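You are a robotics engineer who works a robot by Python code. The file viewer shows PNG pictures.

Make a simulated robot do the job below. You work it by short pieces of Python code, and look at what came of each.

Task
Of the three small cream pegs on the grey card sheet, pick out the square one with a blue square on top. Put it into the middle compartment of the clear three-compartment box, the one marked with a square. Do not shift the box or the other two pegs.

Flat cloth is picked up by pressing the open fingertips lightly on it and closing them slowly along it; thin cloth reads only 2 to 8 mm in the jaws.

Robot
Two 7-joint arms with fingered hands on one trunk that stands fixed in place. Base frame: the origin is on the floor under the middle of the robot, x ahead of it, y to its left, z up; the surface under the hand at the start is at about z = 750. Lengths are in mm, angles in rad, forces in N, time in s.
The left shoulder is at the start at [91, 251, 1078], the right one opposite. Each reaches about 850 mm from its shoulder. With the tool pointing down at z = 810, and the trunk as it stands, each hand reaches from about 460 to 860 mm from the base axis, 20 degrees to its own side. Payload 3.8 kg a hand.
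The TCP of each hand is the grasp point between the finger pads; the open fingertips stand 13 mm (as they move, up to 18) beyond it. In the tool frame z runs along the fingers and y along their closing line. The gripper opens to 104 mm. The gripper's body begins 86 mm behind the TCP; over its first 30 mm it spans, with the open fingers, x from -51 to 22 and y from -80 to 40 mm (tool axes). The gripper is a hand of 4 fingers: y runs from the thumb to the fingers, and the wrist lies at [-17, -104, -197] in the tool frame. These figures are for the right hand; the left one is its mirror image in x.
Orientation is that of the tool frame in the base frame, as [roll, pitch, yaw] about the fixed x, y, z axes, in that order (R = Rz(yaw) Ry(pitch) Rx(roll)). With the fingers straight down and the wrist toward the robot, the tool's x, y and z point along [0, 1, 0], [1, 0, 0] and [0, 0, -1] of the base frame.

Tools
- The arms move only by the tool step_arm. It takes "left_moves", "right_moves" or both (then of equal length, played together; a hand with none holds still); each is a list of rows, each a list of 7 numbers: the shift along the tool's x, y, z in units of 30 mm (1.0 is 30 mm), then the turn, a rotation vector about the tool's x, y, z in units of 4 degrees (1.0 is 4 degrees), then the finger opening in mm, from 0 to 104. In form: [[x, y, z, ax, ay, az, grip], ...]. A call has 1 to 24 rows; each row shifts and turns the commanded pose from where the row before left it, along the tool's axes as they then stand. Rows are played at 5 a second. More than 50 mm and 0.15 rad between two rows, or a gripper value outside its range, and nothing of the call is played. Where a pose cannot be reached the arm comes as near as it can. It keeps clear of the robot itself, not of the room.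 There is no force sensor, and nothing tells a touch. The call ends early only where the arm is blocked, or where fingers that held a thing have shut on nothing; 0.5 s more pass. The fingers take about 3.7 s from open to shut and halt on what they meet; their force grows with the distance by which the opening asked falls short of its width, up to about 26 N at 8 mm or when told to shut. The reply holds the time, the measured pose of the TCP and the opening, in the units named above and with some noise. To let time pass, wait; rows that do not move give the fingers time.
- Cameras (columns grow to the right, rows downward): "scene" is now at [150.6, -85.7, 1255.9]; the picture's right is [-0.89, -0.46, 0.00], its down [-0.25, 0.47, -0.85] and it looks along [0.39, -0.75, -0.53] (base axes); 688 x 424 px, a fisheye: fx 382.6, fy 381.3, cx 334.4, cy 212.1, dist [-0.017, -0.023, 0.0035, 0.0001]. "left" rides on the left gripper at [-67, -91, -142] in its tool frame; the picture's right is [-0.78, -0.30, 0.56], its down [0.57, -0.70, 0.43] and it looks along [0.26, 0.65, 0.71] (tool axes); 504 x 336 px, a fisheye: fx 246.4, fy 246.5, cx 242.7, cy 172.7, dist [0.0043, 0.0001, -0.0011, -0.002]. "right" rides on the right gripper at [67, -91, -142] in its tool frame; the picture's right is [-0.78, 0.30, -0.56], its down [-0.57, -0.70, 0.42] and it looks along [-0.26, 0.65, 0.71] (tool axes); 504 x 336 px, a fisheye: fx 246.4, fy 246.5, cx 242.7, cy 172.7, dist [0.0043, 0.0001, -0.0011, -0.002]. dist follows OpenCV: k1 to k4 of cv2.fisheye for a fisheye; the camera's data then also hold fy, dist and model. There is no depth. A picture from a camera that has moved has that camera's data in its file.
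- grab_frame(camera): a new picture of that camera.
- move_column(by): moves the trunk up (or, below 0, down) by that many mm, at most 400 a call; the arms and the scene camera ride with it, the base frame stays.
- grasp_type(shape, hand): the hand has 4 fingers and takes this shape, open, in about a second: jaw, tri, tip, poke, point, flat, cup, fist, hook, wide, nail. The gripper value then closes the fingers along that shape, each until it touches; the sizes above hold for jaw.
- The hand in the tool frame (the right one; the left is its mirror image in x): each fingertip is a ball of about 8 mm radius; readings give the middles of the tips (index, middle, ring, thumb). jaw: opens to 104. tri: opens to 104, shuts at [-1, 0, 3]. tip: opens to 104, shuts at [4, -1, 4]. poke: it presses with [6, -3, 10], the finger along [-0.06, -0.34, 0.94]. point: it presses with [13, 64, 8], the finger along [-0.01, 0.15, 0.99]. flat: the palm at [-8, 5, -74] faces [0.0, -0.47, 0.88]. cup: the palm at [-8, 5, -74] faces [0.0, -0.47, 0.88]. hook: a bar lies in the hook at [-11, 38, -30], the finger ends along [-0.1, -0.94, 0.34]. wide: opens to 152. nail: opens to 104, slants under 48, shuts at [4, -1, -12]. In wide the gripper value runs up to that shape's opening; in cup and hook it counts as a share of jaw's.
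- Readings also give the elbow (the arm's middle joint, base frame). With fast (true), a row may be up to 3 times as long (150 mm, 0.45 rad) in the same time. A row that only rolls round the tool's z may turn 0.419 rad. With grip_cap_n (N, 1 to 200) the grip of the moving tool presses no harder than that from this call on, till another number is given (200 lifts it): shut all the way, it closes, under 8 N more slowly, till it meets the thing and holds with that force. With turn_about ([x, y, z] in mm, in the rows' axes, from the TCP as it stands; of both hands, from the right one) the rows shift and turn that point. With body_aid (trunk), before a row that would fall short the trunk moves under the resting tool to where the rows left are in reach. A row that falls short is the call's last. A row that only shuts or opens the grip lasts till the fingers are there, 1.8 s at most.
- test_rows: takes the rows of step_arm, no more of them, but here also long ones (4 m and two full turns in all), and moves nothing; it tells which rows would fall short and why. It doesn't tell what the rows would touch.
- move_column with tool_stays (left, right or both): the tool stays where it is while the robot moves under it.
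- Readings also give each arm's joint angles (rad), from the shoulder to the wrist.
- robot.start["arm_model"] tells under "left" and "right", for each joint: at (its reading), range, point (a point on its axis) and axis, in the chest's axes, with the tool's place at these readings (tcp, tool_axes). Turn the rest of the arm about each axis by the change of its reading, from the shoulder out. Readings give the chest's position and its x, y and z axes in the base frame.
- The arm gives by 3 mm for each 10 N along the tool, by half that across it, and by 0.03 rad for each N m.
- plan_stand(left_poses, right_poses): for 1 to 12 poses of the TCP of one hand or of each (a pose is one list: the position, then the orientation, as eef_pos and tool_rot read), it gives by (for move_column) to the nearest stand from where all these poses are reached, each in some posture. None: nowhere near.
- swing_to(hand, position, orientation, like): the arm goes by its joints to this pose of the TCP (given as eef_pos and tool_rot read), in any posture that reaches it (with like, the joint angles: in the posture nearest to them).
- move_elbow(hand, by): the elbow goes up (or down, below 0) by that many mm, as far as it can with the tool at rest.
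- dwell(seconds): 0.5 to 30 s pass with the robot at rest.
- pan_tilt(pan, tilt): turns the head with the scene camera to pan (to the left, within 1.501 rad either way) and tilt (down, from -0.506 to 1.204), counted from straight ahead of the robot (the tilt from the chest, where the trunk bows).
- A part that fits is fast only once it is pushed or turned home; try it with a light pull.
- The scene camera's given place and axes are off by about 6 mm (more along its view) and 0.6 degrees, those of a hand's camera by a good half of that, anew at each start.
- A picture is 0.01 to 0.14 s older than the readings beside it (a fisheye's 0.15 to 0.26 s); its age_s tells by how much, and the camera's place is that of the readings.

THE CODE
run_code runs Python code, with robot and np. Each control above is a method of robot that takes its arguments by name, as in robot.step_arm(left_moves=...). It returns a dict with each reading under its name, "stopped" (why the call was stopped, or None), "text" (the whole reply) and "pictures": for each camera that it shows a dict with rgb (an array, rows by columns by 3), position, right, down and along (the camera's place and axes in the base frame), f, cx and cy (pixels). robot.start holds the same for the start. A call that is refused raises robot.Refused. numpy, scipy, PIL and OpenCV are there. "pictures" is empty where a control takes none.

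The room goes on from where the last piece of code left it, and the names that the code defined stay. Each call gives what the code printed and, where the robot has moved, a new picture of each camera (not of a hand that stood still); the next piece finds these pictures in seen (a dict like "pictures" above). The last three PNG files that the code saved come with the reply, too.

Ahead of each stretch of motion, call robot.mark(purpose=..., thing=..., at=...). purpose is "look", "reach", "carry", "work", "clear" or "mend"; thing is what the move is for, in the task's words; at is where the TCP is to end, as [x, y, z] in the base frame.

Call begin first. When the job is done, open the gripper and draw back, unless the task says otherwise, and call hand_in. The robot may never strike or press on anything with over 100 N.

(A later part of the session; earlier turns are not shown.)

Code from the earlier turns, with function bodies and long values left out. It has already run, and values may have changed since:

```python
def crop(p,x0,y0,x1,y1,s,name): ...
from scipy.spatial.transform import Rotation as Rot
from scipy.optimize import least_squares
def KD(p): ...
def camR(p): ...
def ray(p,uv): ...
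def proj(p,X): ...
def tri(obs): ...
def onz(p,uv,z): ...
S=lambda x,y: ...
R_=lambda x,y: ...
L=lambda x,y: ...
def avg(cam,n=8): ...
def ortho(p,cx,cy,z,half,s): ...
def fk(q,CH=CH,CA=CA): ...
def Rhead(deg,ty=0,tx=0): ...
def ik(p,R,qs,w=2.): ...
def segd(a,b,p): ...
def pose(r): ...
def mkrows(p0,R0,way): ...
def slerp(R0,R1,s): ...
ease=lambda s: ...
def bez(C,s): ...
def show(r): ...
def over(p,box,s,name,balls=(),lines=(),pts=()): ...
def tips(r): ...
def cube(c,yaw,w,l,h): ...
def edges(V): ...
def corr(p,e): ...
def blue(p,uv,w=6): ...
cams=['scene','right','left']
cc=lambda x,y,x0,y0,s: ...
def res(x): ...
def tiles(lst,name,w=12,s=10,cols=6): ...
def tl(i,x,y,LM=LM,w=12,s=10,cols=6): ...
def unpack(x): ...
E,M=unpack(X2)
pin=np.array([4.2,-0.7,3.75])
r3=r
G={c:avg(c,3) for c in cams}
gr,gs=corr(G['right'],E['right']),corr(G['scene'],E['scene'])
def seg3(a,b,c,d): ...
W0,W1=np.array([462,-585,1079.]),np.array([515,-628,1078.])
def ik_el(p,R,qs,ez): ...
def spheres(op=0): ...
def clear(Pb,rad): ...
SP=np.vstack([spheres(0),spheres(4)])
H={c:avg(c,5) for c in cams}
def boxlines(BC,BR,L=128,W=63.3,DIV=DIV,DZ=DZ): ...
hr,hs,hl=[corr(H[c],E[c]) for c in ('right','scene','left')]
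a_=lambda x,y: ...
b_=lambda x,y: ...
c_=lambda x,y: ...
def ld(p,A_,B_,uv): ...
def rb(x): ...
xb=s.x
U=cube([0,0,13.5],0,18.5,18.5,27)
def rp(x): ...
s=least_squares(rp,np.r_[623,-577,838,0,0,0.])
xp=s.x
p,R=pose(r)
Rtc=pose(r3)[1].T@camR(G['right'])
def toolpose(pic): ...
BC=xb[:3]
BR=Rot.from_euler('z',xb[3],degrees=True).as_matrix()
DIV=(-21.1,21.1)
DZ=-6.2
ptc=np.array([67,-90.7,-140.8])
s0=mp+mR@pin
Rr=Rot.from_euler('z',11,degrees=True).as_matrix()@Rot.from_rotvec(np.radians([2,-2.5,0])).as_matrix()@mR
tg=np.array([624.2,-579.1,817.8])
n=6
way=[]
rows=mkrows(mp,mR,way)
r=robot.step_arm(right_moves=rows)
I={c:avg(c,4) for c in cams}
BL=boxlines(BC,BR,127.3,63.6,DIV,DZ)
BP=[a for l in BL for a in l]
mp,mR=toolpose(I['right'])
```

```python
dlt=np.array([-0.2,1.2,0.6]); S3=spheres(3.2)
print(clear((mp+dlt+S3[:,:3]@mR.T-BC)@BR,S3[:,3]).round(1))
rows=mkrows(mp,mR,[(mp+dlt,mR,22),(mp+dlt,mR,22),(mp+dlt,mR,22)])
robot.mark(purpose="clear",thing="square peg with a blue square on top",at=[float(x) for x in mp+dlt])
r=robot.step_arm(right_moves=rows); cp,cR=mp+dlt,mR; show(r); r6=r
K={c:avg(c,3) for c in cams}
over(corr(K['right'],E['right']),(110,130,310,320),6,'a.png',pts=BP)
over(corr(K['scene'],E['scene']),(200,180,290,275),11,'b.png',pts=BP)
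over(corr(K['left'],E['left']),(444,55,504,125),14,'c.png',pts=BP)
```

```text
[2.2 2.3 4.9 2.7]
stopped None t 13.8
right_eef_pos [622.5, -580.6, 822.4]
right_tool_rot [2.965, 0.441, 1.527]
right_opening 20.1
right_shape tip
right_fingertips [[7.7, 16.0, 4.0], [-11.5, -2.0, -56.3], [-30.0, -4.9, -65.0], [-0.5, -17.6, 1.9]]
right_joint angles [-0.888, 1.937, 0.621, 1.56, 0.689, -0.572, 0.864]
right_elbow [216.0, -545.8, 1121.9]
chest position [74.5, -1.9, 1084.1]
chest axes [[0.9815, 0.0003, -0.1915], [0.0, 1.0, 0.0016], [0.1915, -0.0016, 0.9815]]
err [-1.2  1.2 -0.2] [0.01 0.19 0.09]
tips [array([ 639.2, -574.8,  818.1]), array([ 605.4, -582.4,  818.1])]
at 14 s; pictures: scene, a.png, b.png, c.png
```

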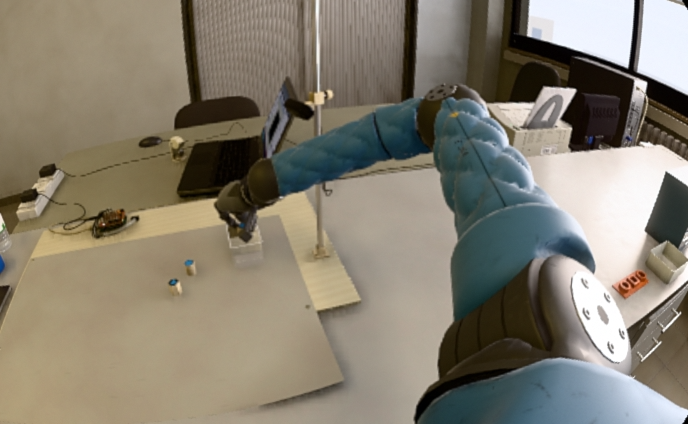

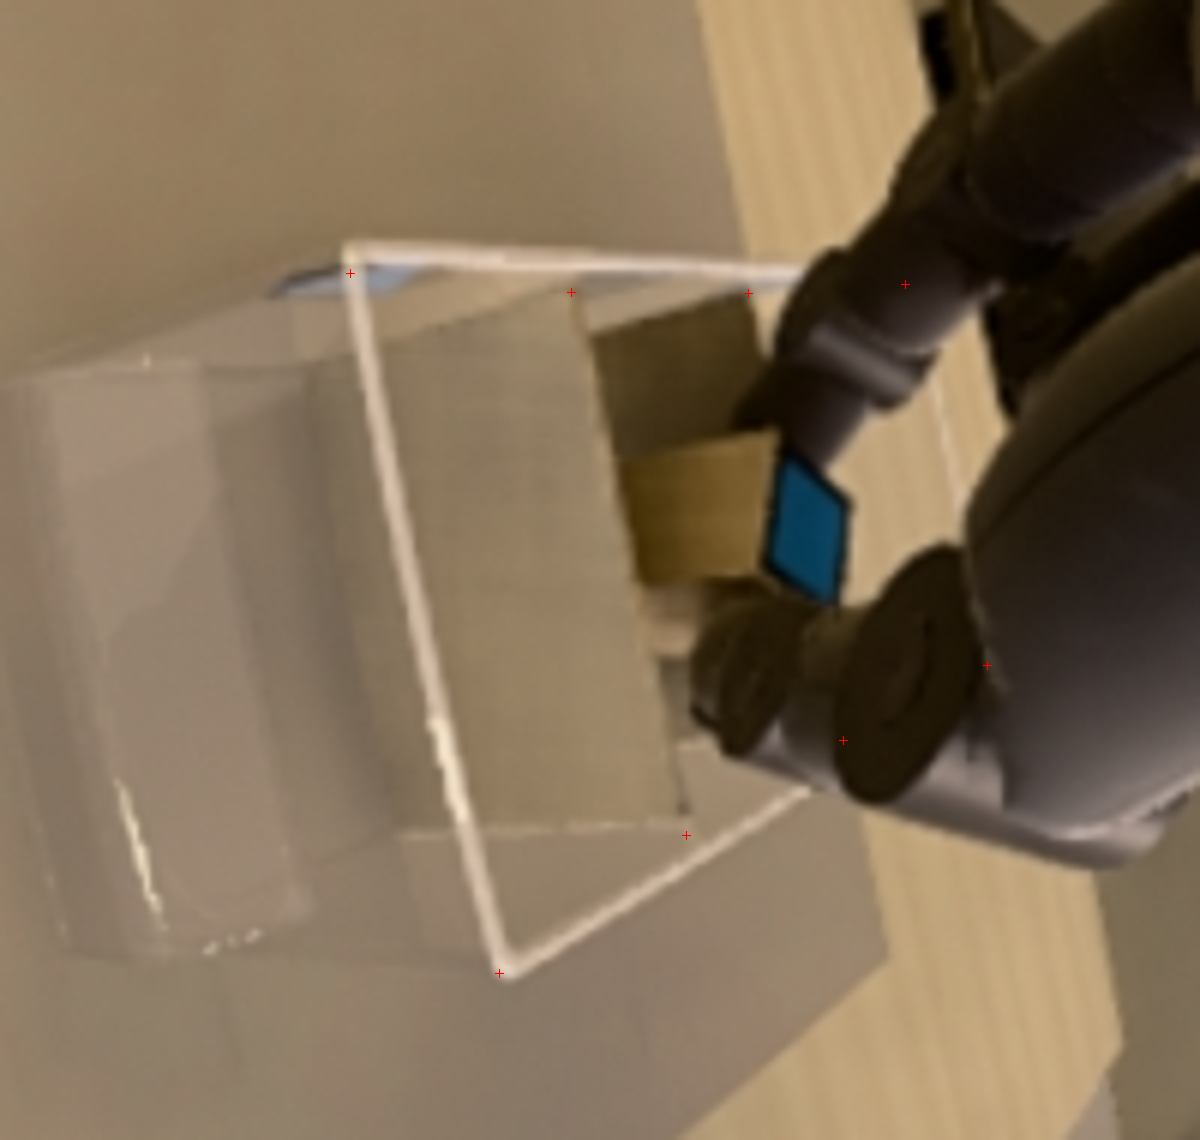

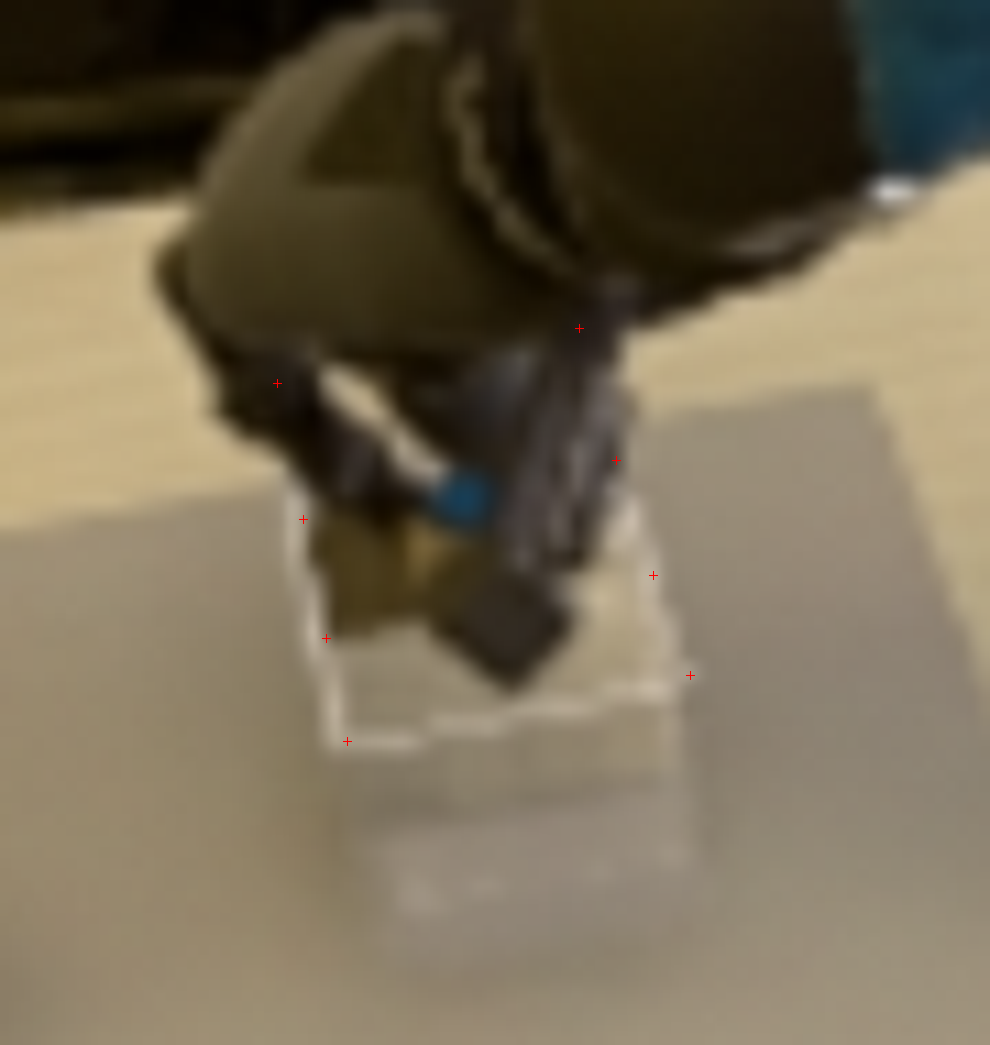

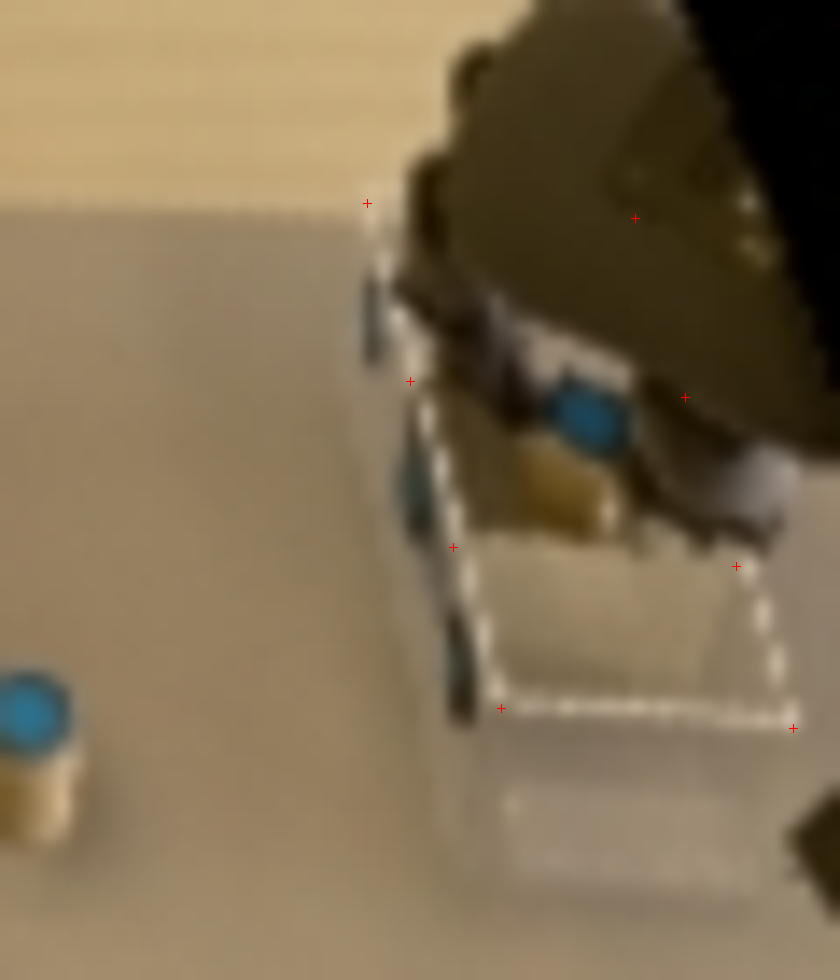

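```python
r=robot.step_arm(right_moves=[[0,0,0,0,0,0,26],[0,0,0,0,0,0,26]]); show(r); r7=r
K={c:avg(c,3) for c in ('scene','left','right')}
over(corr(K['right'],E['right']),(110,130,310,320),6,'a.png',pts=BP)
over(corr(K['scene'],E['scene']),(200,180,290,275),11,'b.png',pts=BP)
over(corr(K['left'],E['left']),(444,55,504,125),14,'c.png',pts=BP)
```

```text
stopped None t 14.9
right_eef_pos [622.6, -580.6, 822.5]
right_tool_rot [2.964, 0.443, 1.526]
right_opening 27.0
right_shape tip
right_fingertips [[8.9, 19.3, 4.5], [-10.5, -3.1, -46.1], [-30.6, -6.6, -54.9], [-0.1, -21.2, 2.1]]
right_joint angles [-0.888, 1.937, 0.621, 1.56, 0.689, -0.572, 0.862]
right_elbow [218.6, -546.3, 1121.0]
chest position [74.4, -1.9, 1084.1]
chest axes [[0.9815, 0.0003, -0.1914], [0.0, 1.0, 0.0016], [0.1914, -0.0016, 0.9815]]
err [-1.1  1.2 -0.1] [-0.02  0.07  0.12]
tips [array([ 642.7, -573.9,  817.8]), array([ 602. , -582.3,  817.3])]
at 15 s; pictures: scene, right, a.png, b.png, c.png
```

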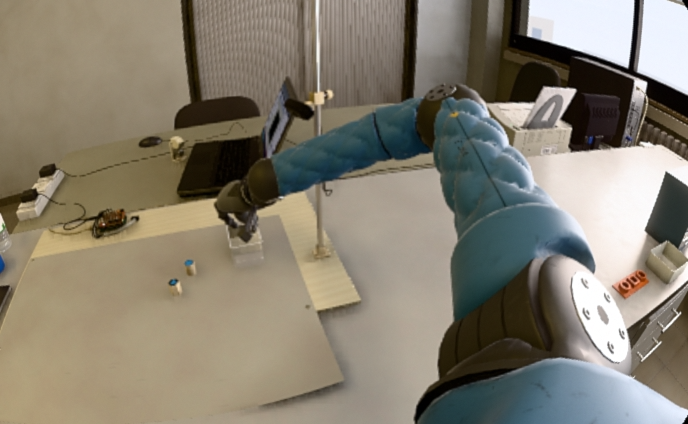

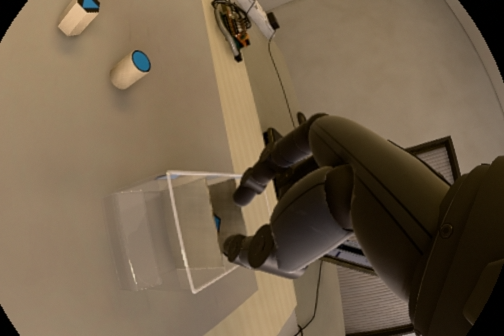

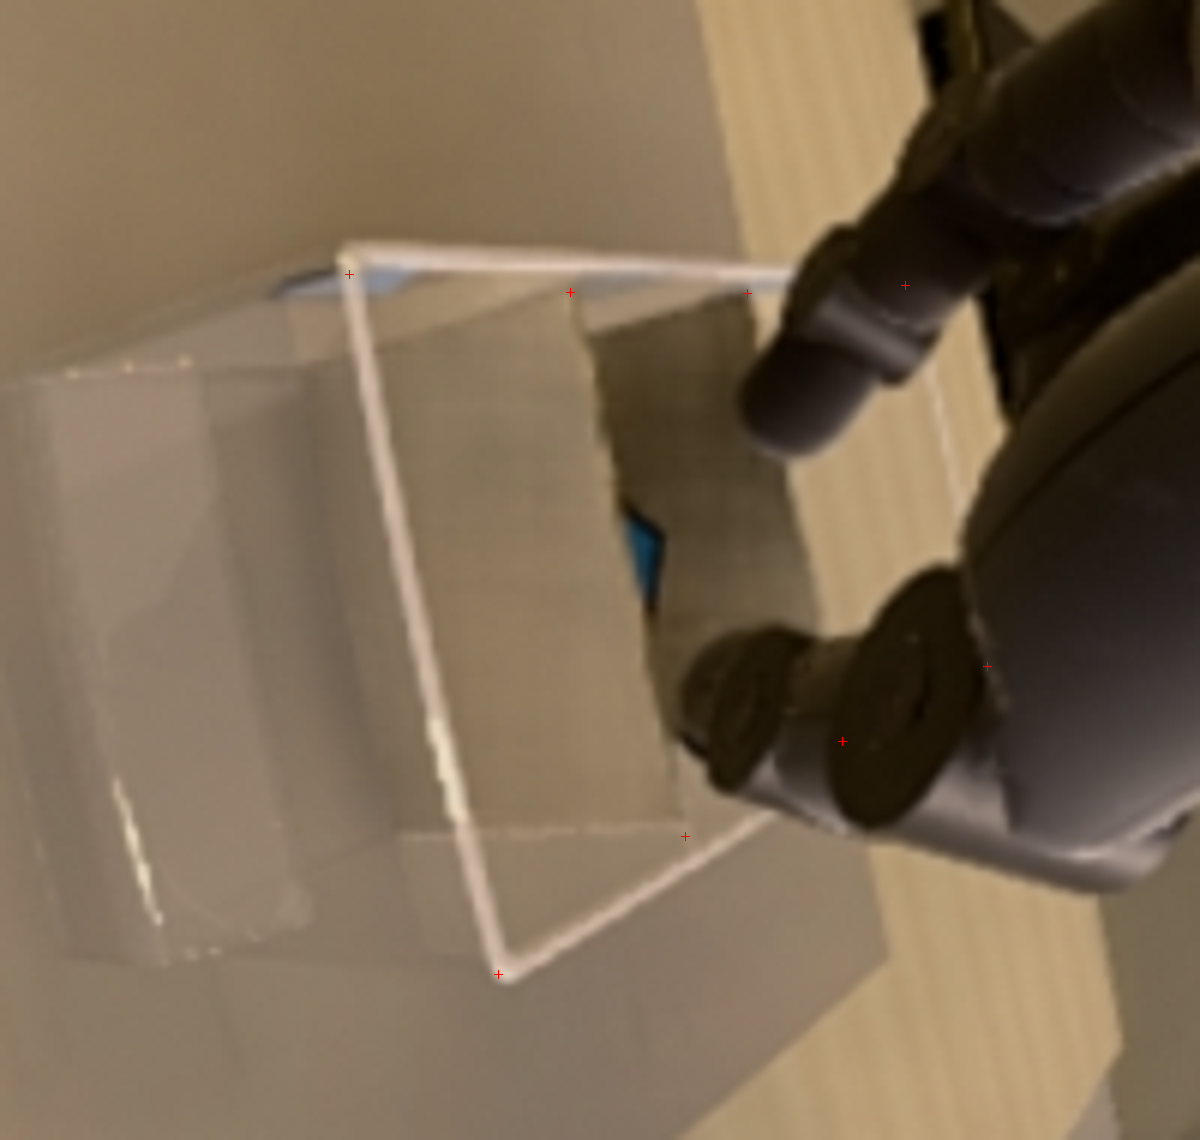

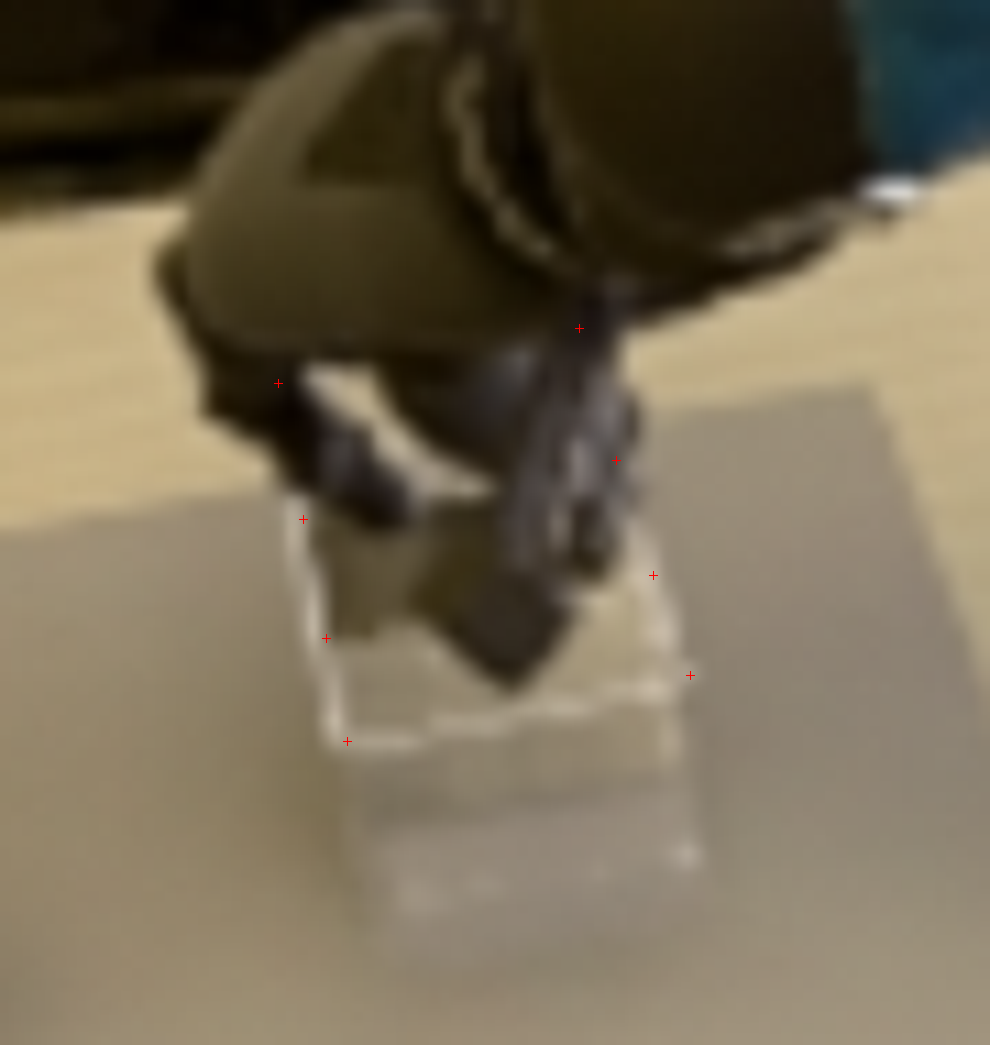

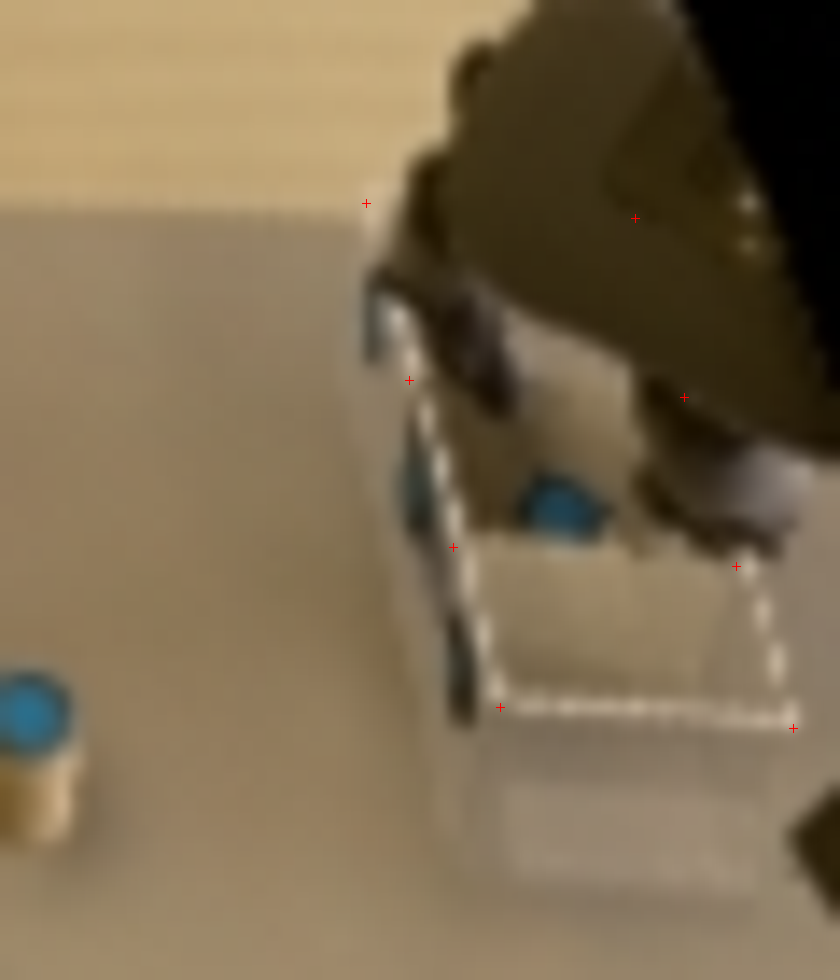

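```python
mp,mR=pose(r); s0=mp+mR@pin; end=np.array([600,-455,945.]); Re=Rot.from_euler('z',-12,degrees=True).as_matrix()@mR; n=13
way=[]
for i in range(1,n+1):
    s_=ease(i/n); Rk=slerp(mR,Re,np.clip((s_-.04)/.6,0,1))
    way.append((bez([s0,s0+[0,0,45],[615,-510,895],end],s_)-Rk@pin,Rk,26 if i<4 else min(104,26+8*(i-3))))
dm=[]
for pp,Rk,_ in way:
    d=[]
    for ez in (1100,1160,1220):
        q,e=ik_el(pp,Rk,np.array(r['right_joint angles']),ez);J=fk(q)[2]; d.append(min(seg3(J[i],J[i+1],W0,W1) for i in (3,4,5)))
    dm.append(round(min(d)))
print(dm)
rows=mkrows(mp,mR,way)
if min(dm)>=78:
    robot.mark(purpose="clear",thing="clear three-compartment box",at=[float(x) for x in way[-1][0]])
    r=robot.step_arm(right_moves=rows); cp,cR=way[-1][:2]; show(r)
    Z={c:avg(c,4) for c in cams}
    zr,zs,zl=[corr(Z[c],E[c]) for c in ('right','scene','left')]
    over(zs,(150,195,290,325),7,'a.png',pts=BP+[M['hex'],M['rnd']])
    over(zl,(414,55,504,165),8,'b.png',pts=BP+[M['hex'],M['rnd']])
    over(zr,(60,130,310,336),5,'c.png',pts=BP+[M['hex'],M['rnd']])
```

```text
[82, 81, 81, 84, 91, 102, 114, 126, 136, 145, 152, 156, 157]
stopped None t 18.0
right_eef_pos [600.1, -455.8, 951.1]
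right_tool_rot [2.967, 0.444, 1.325]
right_opening 101.9
right_shape tip
right_fingertips [[12.0, 56.7, 3.1], [-10.5, -3.1, -46.1], [-30.2, -6.6, -54.0], [1.1, -60.3, 0.8]]
right_joint angles [-0.616, 2.075, 0.737, 1.92, 0.902, -1.213, 1.025]
right_elbow [235.5, -524.9, 1183.0]
chest position [76.0, -2.0, 1081.6]
chest axes [[0.981, 0.0003, -0.1941], [0.0, 1.0, 0.0013], [0.1941, -0.0013, 0.981]]
err [0.6 1.3 0.9] [-0.04  0.02 -0.44]
tips [array([ 658.1, -456.2,  952.1]), array([ 541.7, -445.1,  940.5])]
at 18 s; pictures: scene, right, a.png, b.png, c.png
```

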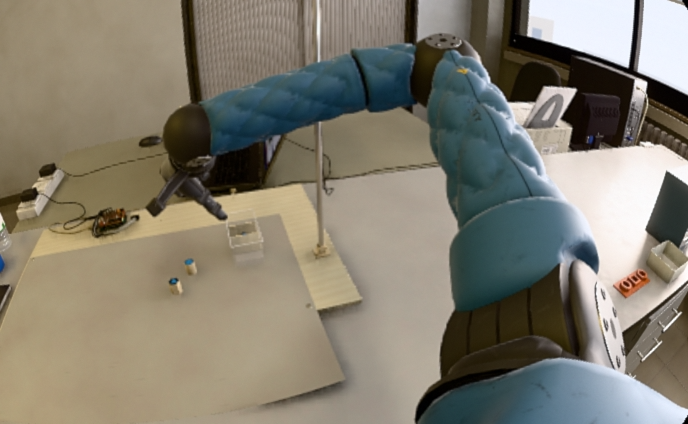

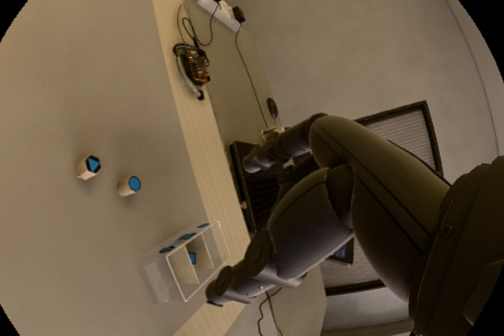

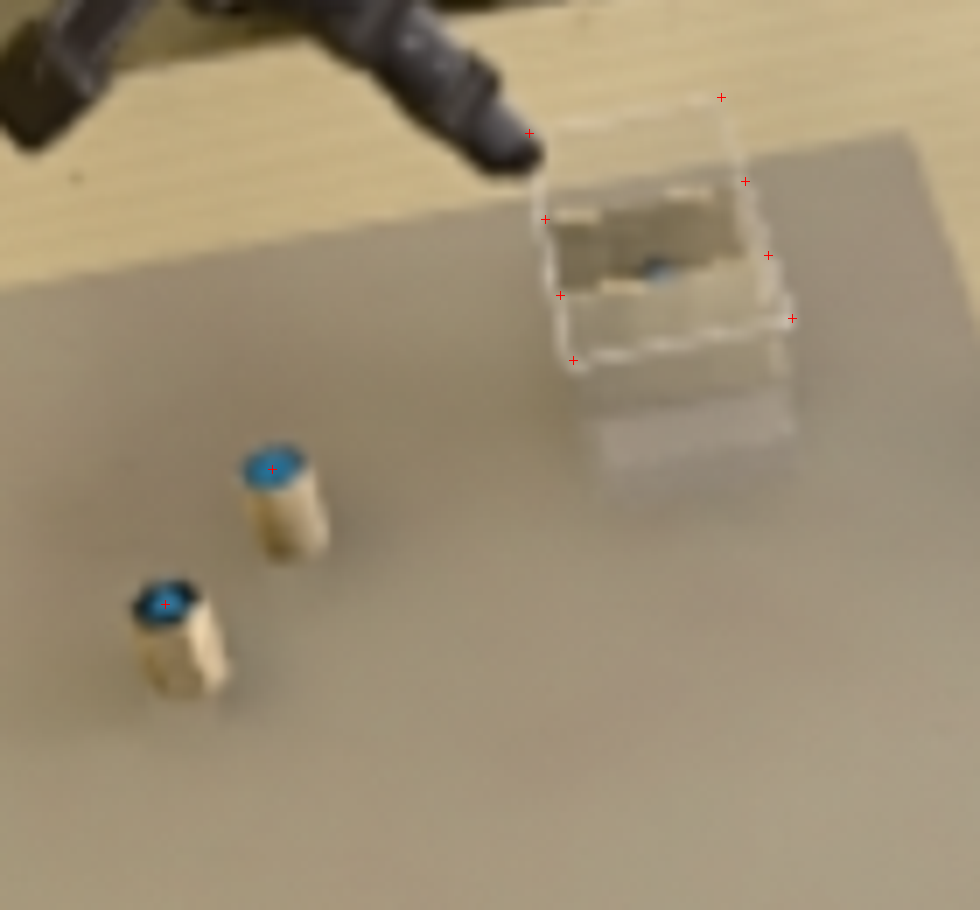

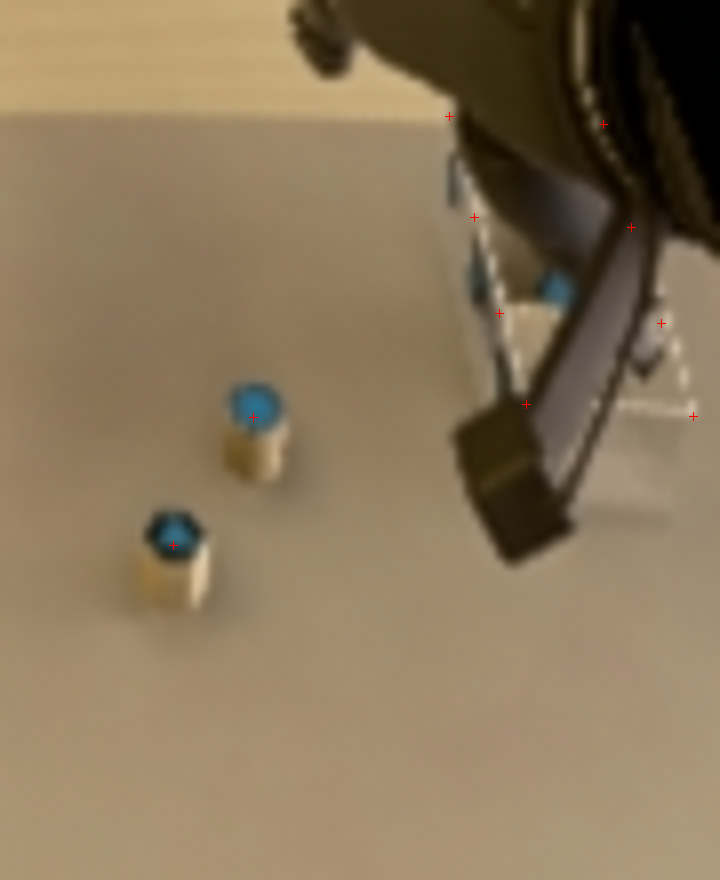

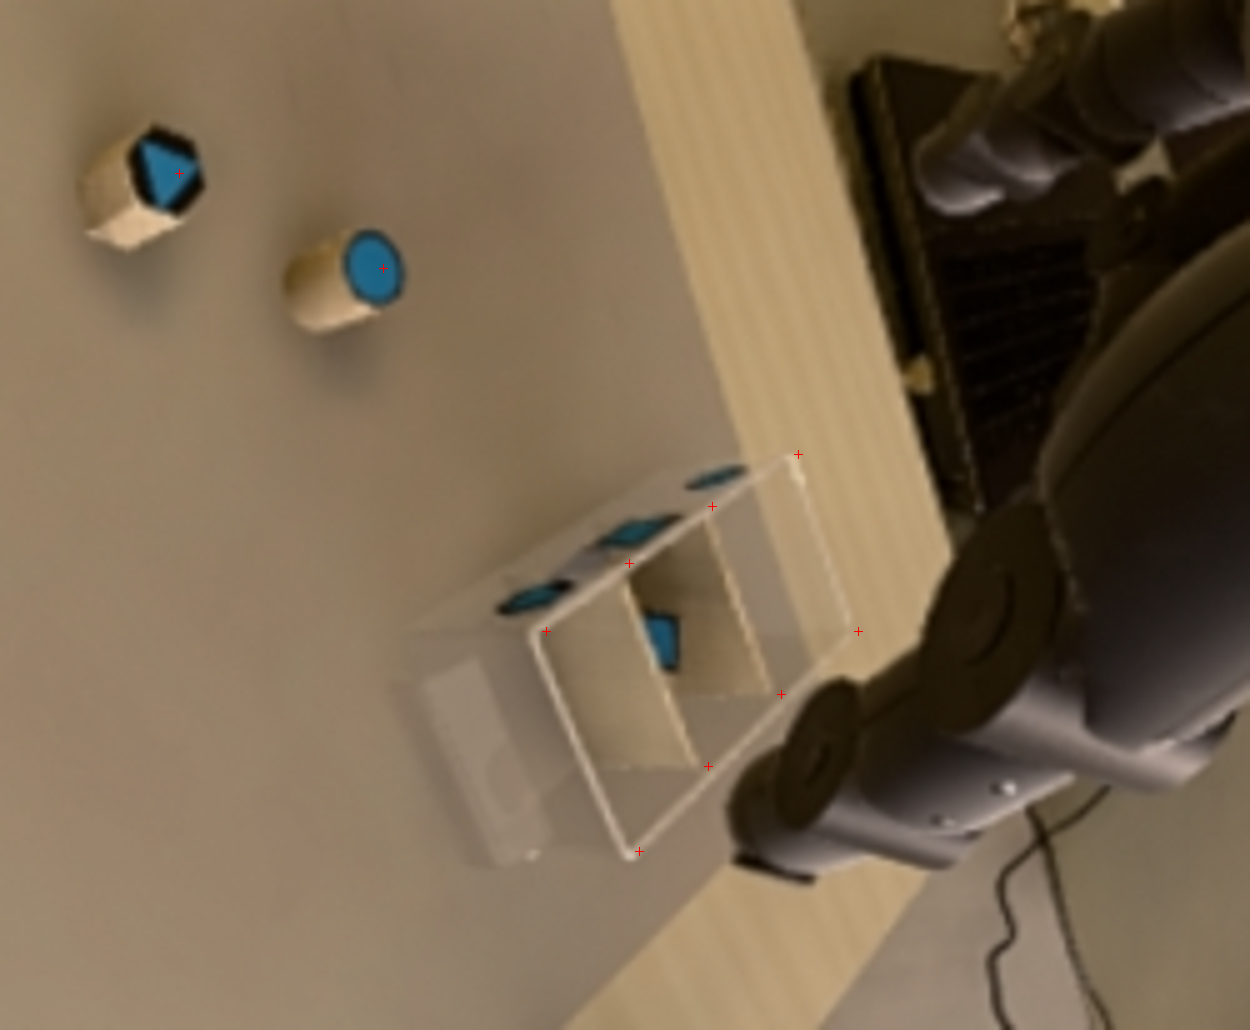

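Request:
hand_in()

```text
Handed in.
```

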